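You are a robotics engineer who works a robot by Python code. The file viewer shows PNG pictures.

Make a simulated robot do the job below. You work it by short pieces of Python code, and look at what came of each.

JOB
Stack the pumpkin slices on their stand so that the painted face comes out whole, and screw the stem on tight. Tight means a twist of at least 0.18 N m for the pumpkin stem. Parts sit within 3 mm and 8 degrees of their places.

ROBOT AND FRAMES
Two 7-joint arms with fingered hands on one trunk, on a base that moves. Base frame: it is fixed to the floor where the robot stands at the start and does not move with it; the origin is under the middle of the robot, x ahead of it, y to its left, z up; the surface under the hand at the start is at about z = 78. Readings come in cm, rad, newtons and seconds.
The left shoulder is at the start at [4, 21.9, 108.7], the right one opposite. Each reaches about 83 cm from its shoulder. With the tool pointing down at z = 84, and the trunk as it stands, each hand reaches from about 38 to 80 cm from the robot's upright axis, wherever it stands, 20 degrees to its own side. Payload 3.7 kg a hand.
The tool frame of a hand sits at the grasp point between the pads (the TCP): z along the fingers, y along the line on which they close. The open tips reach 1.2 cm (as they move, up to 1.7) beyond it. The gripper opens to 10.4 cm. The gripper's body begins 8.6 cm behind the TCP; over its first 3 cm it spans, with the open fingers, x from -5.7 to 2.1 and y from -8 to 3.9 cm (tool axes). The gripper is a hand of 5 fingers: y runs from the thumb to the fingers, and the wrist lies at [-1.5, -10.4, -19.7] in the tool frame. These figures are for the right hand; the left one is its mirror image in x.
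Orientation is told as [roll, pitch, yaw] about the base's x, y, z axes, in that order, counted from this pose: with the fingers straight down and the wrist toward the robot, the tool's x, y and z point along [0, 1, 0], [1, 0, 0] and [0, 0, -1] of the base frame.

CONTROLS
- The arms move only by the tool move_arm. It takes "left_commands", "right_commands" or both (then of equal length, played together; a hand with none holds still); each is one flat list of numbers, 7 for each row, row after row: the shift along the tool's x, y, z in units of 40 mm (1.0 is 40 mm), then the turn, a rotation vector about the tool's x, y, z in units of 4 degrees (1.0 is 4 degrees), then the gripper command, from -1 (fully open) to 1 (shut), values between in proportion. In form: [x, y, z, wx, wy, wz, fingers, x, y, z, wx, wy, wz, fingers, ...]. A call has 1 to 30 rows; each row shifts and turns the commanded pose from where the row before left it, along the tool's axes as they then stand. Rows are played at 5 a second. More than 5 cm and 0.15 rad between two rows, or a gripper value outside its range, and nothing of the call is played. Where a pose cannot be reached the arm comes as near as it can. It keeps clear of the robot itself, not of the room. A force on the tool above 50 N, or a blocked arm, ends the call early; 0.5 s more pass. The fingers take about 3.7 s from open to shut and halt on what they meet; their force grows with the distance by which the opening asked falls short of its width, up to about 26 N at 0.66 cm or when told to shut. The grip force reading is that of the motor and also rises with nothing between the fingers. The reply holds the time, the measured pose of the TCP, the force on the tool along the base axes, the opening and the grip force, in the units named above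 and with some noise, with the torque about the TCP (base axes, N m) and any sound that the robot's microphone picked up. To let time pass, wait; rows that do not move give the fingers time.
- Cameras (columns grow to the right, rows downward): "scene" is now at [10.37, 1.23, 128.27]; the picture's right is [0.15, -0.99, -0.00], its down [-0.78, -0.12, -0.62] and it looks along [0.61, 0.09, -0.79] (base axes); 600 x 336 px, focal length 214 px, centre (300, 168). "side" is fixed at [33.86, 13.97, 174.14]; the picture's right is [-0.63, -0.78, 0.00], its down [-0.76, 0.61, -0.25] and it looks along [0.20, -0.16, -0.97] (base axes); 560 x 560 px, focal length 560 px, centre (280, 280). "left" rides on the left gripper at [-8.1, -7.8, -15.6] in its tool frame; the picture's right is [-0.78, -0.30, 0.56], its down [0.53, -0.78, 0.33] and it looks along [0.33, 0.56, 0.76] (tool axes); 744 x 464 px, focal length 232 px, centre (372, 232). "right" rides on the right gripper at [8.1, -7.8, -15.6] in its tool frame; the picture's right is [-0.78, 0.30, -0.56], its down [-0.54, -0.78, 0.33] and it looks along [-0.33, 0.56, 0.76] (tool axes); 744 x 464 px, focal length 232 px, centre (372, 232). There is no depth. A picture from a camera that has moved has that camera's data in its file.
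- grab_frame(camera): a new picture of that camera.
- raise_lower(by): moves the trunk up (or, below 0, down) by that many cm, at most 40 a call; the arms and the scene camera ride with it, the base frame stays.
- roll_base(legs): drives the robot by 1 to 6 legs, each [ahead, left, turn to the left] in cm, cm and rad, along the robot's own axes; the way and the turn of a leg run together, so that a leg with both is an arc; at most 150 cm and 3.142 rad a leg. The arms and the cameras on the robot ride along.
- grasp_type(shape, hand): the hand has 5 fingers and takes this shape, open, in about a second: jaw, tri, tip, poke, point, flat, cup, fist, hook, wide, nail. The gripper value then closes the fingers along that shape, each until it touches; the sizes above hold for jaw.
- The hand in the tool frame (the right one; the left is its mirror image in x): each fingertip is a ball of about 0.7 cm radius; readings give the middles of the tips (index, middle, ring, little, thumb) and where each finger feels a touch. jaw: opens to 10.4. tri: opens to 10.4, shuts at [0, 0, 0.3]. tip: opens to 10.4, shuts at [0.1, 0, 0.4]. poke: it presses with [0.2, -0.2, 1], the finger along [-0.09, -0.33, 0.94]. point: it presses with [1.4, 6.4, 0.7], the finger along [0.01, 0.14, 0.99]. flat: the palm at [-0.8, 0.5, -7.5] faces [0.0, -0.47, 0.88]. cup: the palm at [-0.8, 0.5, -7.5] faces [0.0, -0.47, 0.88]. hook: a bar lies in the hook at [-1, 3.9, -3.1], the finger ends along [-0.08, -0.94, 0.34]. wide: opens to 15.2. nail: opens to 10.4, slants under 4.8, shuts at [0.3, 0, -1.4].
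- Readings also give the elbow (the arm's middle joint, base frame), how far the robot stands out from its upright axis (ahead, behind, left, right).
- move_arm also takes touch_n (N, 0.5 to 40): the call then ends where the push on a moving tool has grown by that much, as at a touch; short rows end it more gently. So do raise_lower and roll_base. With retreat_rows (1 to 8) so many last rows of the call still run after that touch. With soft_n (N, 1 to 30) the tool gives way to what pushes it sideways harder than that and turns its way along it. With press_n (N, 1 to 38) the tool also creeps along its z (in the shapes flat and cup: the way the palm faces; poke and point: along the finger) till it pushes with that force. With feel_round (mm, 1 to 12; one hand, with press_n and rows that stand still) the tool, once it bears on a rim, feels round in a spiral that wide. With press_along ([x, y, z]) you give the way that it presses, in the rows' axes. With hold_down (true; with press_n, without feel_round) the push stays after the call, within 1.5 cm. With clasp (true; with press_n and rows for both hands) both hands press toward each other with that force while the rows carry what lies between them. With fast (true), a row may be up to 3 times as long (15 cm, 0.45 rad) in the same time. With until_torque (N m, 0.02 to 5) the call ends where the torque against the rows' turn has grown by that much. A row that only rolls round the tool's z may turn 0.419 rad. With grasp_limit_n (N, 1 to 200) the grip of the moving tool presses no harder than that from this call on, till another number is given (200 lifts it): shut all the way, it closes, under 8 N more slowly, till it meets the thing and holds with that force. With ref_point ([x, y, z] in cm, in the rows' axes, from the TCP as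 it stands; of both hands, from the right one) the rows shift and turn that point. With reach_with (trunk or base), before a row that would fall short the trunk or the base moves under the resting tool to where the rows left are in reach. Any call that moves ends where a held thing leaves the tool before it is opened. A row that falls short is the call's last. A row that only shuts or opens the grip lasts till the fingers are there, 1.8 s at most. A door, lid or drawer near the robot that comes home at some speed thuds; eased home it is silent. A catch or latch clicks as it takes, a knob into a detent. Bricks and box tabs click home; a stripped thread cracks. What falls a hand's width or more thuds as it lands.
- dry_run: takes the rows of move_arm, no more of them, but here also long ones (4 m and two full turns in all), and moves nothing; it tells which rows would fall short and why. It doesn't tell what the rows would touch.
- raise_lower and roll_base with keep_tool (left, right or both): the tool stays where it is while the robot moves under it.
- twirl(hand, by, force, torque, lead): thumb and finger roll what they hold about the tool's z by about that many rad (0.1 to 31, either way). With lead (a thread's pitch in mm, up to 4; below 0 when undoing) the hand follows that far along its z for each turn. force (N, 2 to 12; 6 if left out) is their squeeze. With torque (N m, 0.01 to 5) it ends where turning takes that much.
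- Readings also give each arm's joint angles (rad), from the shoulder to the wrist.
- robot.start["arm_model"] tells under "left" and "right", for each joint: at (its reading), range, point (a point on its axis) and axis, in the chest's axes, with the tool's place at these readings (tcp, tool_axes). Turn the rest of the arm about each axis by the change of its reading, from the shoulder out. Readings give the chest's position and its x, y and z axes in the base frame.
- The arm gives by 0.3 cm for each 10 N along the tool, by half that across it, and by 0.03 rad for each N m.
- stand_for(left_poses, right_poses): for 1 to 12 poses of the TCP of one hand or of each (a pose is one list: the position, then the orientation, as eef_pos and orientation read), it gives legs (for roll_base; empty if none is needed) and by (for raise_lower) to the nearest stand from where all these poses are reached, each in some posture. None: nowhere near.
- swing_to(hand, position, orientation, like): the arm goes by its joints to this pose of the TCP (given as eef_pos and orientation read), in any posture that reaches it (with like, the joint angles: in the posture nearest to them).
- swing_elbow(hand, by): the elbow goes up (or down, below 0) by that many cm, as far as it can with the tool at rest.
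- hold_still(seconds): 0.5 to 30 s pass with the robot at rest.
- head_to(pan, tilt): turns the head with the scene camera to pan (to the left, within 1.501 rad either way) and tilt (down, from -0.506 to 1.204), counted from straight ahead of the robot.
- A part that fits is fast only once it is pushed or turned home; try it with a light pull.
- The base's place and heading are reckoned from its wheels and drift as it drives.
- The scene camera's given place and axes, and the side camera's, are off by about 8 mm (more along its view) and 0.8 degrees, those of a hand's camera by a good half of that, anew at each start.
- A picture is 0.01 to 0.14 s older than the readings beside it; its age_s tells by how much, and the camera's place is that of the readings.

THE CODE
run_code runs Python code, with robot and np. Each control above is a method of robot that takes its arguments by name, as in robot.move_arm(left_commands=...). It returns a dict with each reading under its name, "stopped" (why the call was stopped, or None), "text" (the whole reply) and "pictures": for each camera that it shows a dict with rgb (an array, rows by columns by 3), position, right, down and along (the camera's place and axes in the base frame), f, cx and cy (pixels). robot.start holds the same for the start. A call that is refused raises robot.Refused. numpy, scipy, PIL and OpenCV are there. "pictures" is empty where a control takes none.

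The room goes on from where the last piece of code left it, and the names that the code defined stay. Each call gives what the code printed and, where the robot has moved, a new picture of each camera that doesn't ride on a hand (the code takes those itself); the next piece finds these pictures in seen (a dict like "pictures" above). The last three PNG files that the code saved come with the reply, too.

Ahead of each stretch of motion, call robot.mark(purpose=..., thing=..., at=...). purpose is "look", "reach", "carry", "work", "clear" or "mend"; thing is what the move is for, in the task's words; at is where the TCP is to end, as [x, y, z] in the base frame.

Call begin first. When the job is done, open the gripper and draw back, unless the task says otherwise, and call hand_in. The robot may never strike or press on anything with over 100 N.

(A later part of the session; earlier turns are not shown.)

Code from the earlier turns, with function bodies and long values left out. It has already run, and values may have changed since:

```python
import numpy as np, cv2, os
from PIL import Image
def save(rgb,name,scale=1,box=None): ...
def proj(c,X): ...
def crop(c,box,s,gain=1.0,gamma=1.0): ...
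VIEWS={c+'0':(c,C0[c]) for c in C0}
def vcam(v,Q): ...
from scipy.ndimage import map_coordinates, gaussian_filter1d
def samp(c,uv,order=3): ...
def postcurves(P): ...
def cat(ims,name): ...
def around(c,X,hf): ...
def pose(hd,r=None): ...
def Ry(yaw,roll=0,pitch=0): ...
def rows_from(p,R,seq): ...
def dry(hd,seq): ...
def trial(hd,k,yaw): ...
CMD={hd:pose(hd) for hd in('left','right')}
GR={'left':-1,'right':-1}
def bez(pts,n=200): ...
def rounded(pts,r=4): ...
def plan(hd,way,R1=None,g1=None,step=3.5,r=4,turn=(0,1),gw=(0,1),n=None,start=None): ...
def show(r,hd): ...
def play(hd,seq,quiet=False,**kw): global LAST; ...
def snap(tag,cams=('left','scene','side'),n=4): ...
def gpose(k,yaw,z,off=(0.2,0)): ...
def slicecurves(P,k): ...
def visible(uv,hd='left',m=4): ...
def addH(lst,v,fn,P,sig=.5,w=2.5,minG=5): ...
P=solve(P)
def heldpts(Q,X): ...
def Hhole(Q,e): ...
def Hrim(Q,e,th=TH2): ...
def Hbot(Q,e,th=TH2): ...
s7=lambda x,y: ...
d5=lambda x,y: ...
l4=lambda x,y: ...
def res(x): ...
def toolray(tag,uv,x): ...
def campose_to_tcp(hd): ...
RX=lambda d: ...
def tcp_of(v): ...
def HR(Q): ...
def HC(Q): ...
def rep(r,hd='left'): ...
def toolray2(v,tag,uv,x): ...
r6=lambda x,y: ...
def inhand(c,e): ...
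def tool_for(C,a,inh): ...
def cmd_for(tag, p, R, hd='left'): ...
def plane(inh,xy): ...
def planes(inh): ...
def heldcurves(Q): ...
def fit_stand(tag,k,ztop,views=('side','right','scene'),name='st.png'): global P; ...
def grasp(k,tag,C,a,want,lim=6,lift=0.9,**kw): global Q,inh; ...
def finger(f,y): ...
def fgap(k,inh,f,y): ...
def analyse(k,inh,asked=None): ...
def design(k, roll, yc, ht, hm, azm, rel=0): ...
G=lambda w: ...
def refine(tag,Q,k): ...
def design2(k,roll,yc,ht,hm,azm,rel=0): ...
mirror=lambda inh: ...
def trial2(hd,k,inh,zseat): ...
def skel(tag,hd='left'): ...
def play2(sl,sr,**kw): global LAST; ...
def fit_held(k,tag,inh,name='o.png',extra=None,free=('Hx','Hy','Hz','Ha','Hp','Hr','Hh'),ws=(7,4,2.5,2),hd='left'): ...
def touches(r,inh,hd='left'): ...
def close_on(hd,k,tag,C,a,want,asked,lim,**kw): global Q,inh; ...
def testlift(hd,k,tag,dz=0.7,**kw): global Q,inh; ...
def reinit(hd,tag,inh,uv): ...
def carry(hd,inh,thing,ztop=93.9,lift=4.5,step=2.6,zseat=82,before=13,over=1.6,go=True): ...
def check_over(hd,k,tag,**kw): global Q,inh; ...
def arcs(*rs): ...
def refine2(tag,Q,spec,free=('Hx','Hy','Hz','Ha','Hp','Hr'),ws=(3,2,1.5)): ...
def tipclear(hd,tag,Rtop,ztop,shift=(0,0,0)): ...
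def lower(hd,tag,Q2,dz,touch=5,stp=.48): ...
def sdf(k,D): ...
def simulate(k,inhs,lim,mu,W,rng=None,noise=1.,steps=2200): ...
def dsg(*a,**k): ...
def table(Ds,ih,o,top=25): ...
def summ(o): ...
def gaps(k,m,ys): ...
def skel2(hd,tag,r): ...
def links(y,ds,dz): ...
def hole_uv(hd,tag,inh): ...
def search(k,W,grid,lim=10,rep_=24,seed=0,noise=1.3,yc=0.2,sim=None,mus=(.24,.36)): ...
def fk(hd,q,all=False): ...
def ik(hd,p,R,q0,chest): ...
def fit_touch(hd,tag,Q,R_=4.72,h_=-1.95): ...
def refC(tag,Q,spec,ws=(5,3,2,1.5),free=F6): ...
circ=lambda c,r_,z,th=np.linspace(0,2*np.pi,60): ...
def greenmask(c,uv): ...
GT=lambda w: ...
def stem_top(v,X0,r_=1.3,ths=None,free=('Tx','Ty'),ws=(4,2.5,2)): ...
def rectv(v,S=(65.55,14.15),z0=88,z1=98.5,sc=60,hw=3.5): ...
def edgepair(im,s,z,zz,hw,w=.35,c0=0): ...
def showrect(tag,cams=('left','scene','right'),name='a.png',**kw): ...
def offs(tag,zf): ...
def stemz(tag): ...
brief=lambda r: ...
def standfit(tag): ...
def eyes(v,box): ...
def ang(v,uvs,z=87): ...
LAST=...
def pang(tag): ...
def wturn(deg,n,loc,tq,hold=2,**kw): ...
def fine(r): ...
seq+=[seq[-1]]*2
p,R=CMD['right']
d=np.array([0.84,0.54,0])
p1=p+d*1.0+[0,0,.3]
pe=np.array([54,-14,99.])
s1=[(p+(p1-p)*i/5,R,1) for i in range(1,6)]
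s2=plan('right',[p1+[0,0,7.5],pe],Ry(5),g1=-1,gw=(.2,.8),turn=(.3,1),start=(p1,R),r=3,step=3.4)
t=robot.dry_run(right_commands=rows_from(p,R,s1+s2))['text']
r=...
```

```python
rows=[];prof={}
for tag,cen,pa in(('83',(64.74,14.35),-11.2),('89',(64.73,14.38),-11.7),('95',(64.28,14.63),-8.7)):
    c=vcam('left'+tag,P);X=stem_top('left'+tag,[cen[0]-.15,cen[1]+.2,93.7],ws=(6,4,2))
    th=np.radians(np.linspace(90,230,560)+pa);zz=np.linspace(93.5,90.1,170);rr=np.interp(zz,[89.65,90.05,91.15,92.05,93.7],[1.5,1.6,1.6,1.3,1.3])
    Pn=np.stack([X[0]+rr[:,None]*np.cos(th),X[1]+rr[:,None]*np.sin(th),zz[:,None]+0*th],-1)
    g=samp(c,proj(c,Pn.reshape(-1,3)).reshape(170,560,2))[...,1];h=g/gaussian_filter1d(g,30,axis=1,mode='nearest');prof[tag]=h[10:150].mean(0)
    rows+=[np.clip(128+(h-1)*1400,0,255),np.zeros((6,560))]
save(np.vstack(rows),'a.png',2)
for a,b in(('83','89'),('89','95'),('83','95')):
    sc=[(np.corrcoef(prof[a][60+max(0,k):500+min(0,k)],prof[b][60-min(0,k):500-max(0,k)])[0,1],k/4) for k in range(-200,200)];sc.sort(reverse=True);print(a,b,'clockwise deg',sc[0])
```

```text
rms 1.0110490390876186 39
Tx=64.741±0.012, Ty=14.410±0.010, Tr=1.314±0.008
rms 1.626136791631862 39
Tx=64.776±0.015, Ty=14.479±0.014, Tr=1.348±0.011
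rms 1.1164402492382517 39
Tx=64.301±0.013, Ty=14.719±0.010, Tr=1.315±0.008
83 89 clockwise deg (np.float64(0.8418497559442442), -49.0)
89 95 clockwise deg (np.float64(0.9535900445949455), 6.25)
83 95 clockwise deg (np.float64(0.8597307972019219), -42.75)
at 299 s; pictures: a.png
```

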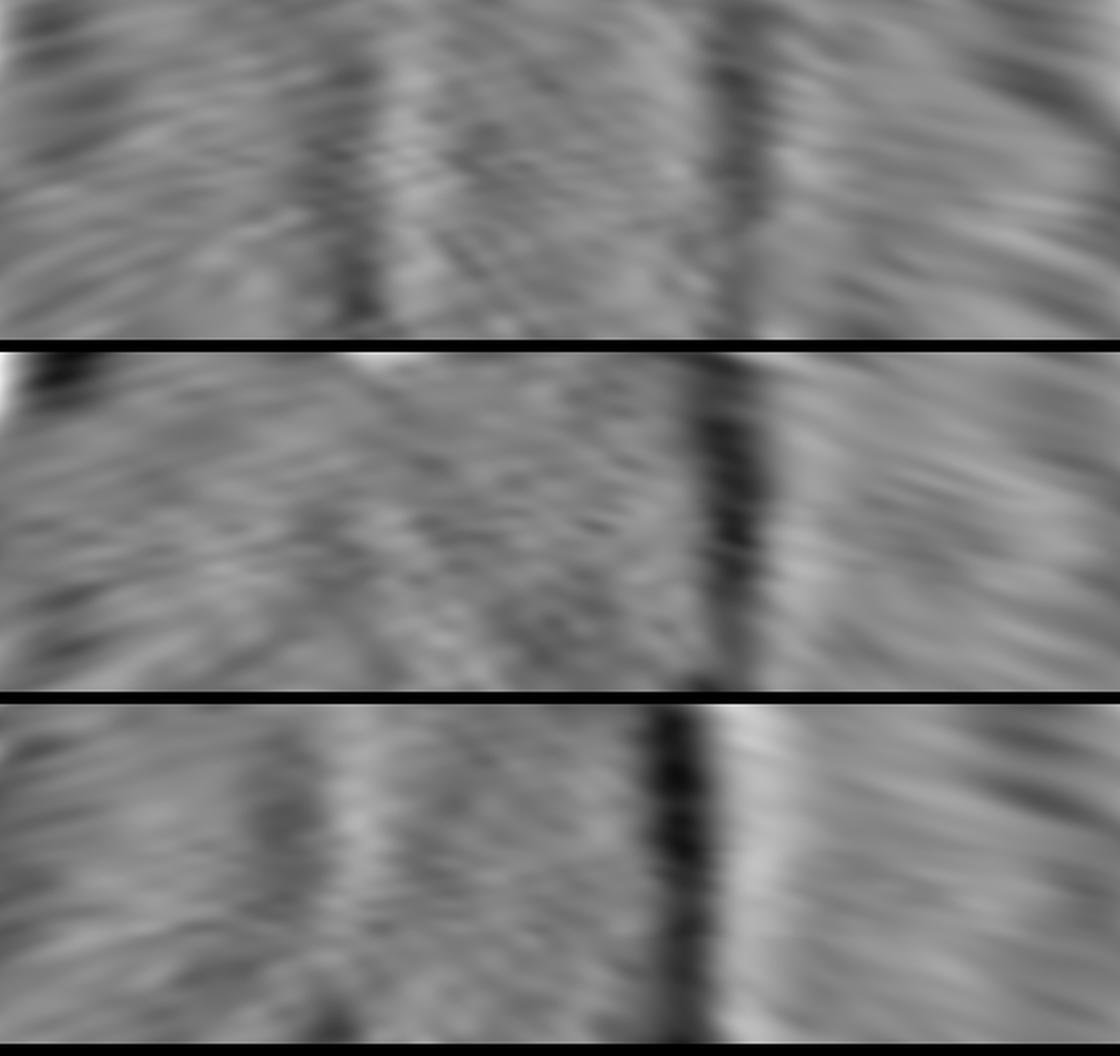

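```python
GR['right']=1;p,R=CMD['right']
s2=plan('right',[p+[.8,.4,7.8],pe],Ry(5),g1=-1,gw=(.17,.7),turn=(.3,1),r=3,step=3.4)
t=robot.dry_run(right_commands=rows_from(p,R,s2))['text'];print(t,len(s2))
if t.startswith('every'):
    robot.mark(purpose='clear',thing='pumpkin stem',at=list(map(float,pe)))
    r=play('right',s2,quiet=True);rep(r,'right')
    snap('96',('right','left','scene','side'),6);pang('96')
    c=vcam('right96',P)
    cat([crop(vcam('scene96',P),(230,80,310,170),8),crop(vcam('side96',P),(110,215,230,345),5),crop(vcam('left96',P),(400,20,600,240),3,gamma=.8)],'a.png')
    save(VIEWS['right96'][1]['rgb'],'r.png',2)
    out=[]
    for cn,cen in(('scene',(64.45,14.8)),('right',(64.25,14.8)),('left',(64.3,14.72))):
        c=vcam(cn+'96',P);th=np.radians(np.linspace(110,250,560)-8.7);zz=np.linspace(89.8,79.8,400);rr=np.interp(zz,79.8+2*np.arange(6),[5.4,6.1,6.23,5.87,4.95,2.76])
        Pn=np.stack([cen[0]+rr[:,None]*np.cos(th),cen[1]+rr[:,None]*np.sin(th),zz[:,None]+0*th],-1)
        out.append(Image.fromarray((255*(np.clip(samp(c,proj(c,Pn.reshape(-1,3)).reshape(400,560,2)),0,255)/255)**.7).astype(np.uint8)))
    cat(out,'u.png')
```

```text
every row is in reach
right fingertips at the last pose, as now bent (base frame): [[54.0, -13.0, 98.5], [53.2, -15.0, 99.1], [53.8, -16.5, 105.5], [53.7, -17.7, 106.0], [54.2, -13.8, 99.0]] 17
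t 302.6 None tcp [53.81, -14.0, 98.96] F [-0.9, 0.1, -0.3] Ftool [ 0.2 -0.9  0.3] Ttool [-0.03  0.01  0.02] gap 9.75 grip 0.0
  tips [[0.93, 5.6, 0.42], [-0.9, 5.91, 0.31], [-2.53, -0.75, -5.6], [-3.59, -0.84, -6.19], [-0.03, -5.98, 0.09]]
  touch None
left96 angle -8.4 eye dist 4.51 centre [64.32 14.77]
at 305 s; pictures: scene, side, a.png, r.png, u.png
```

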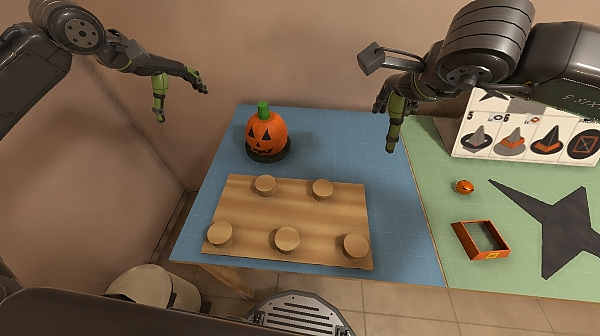

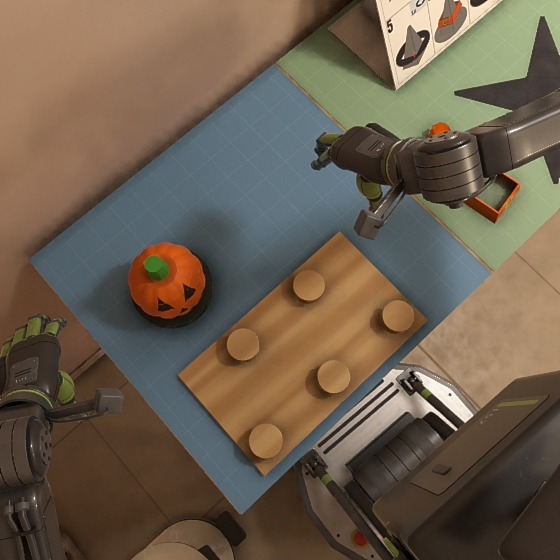

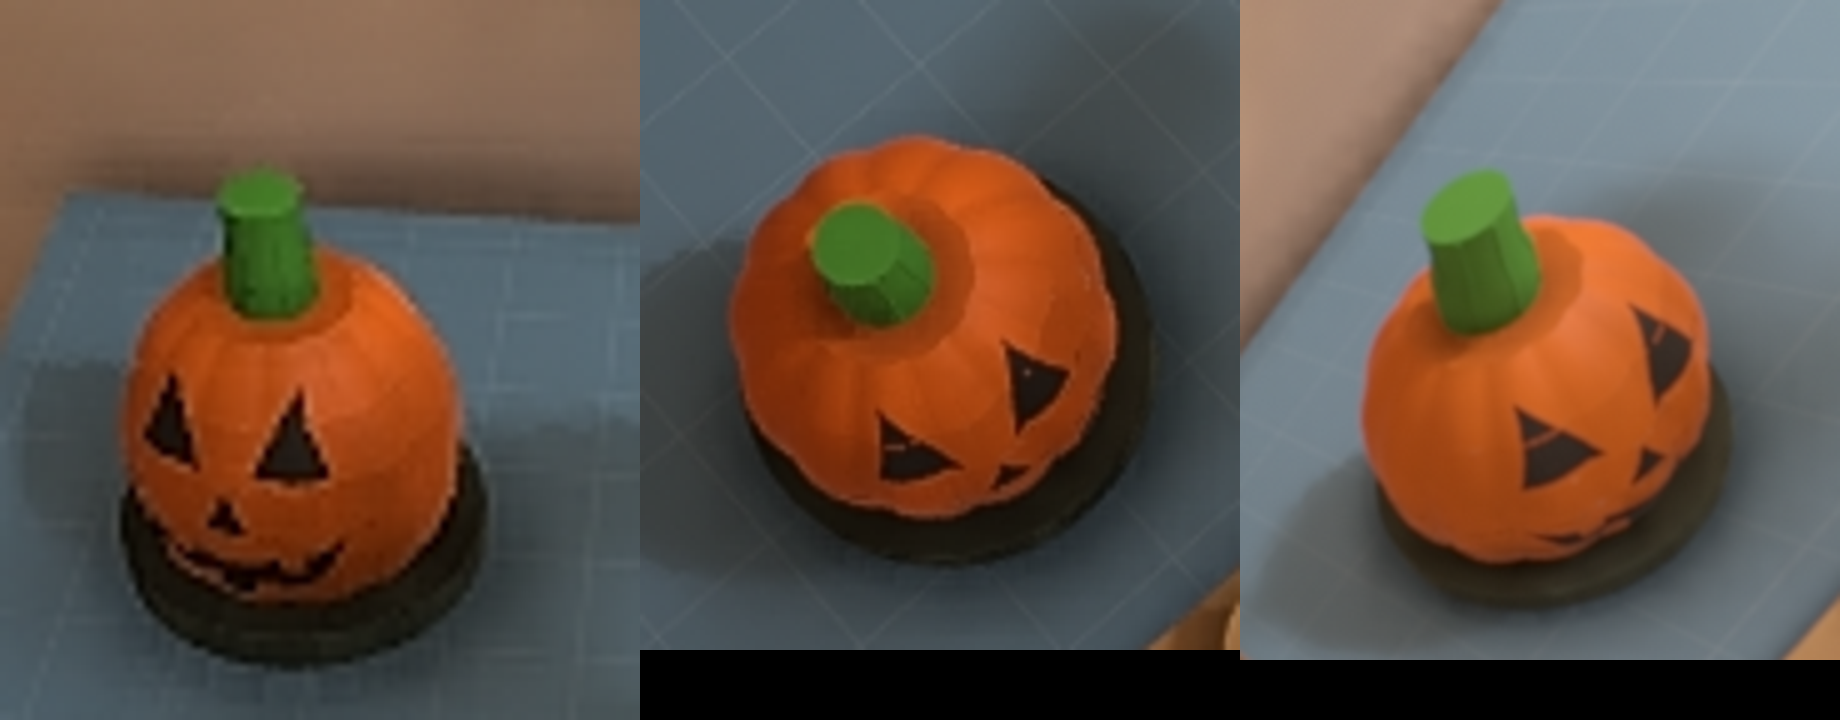

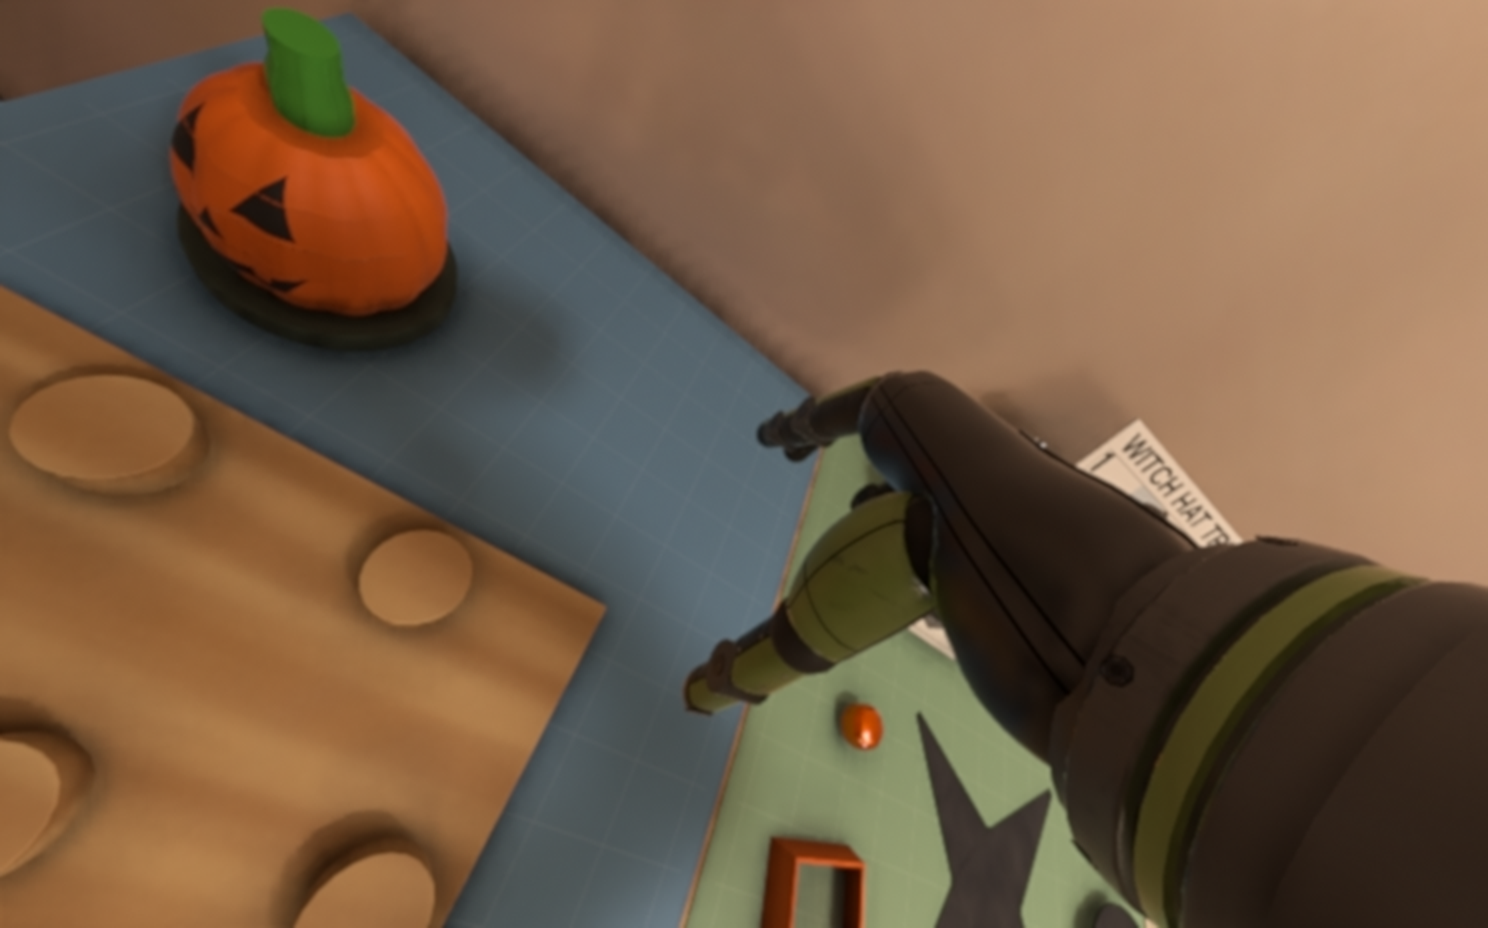

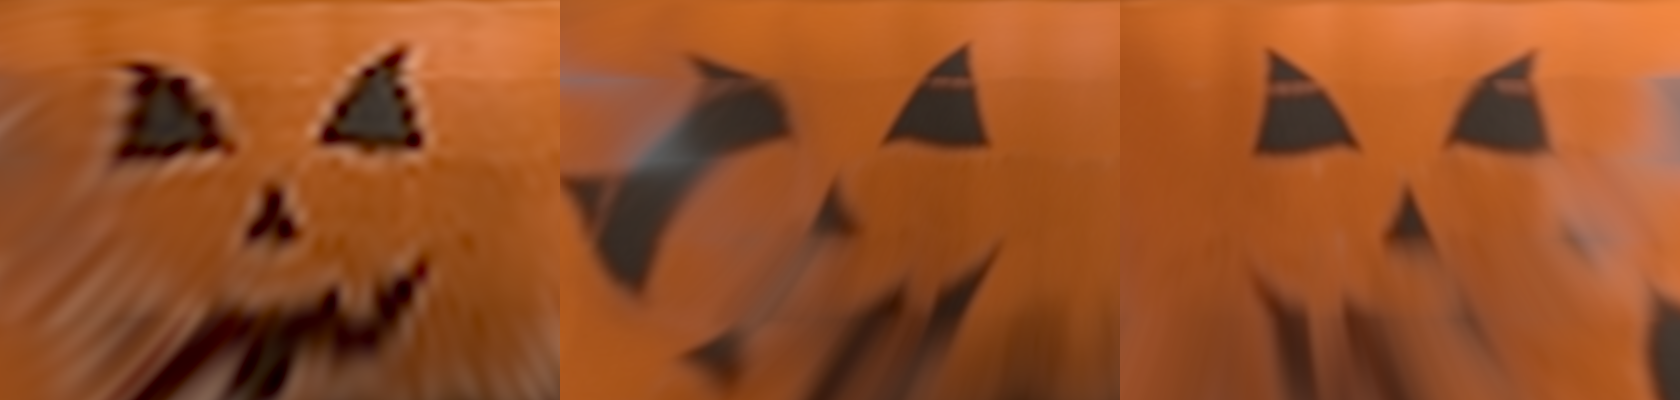

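Request:
hand_in()

```text
Handed in.
```

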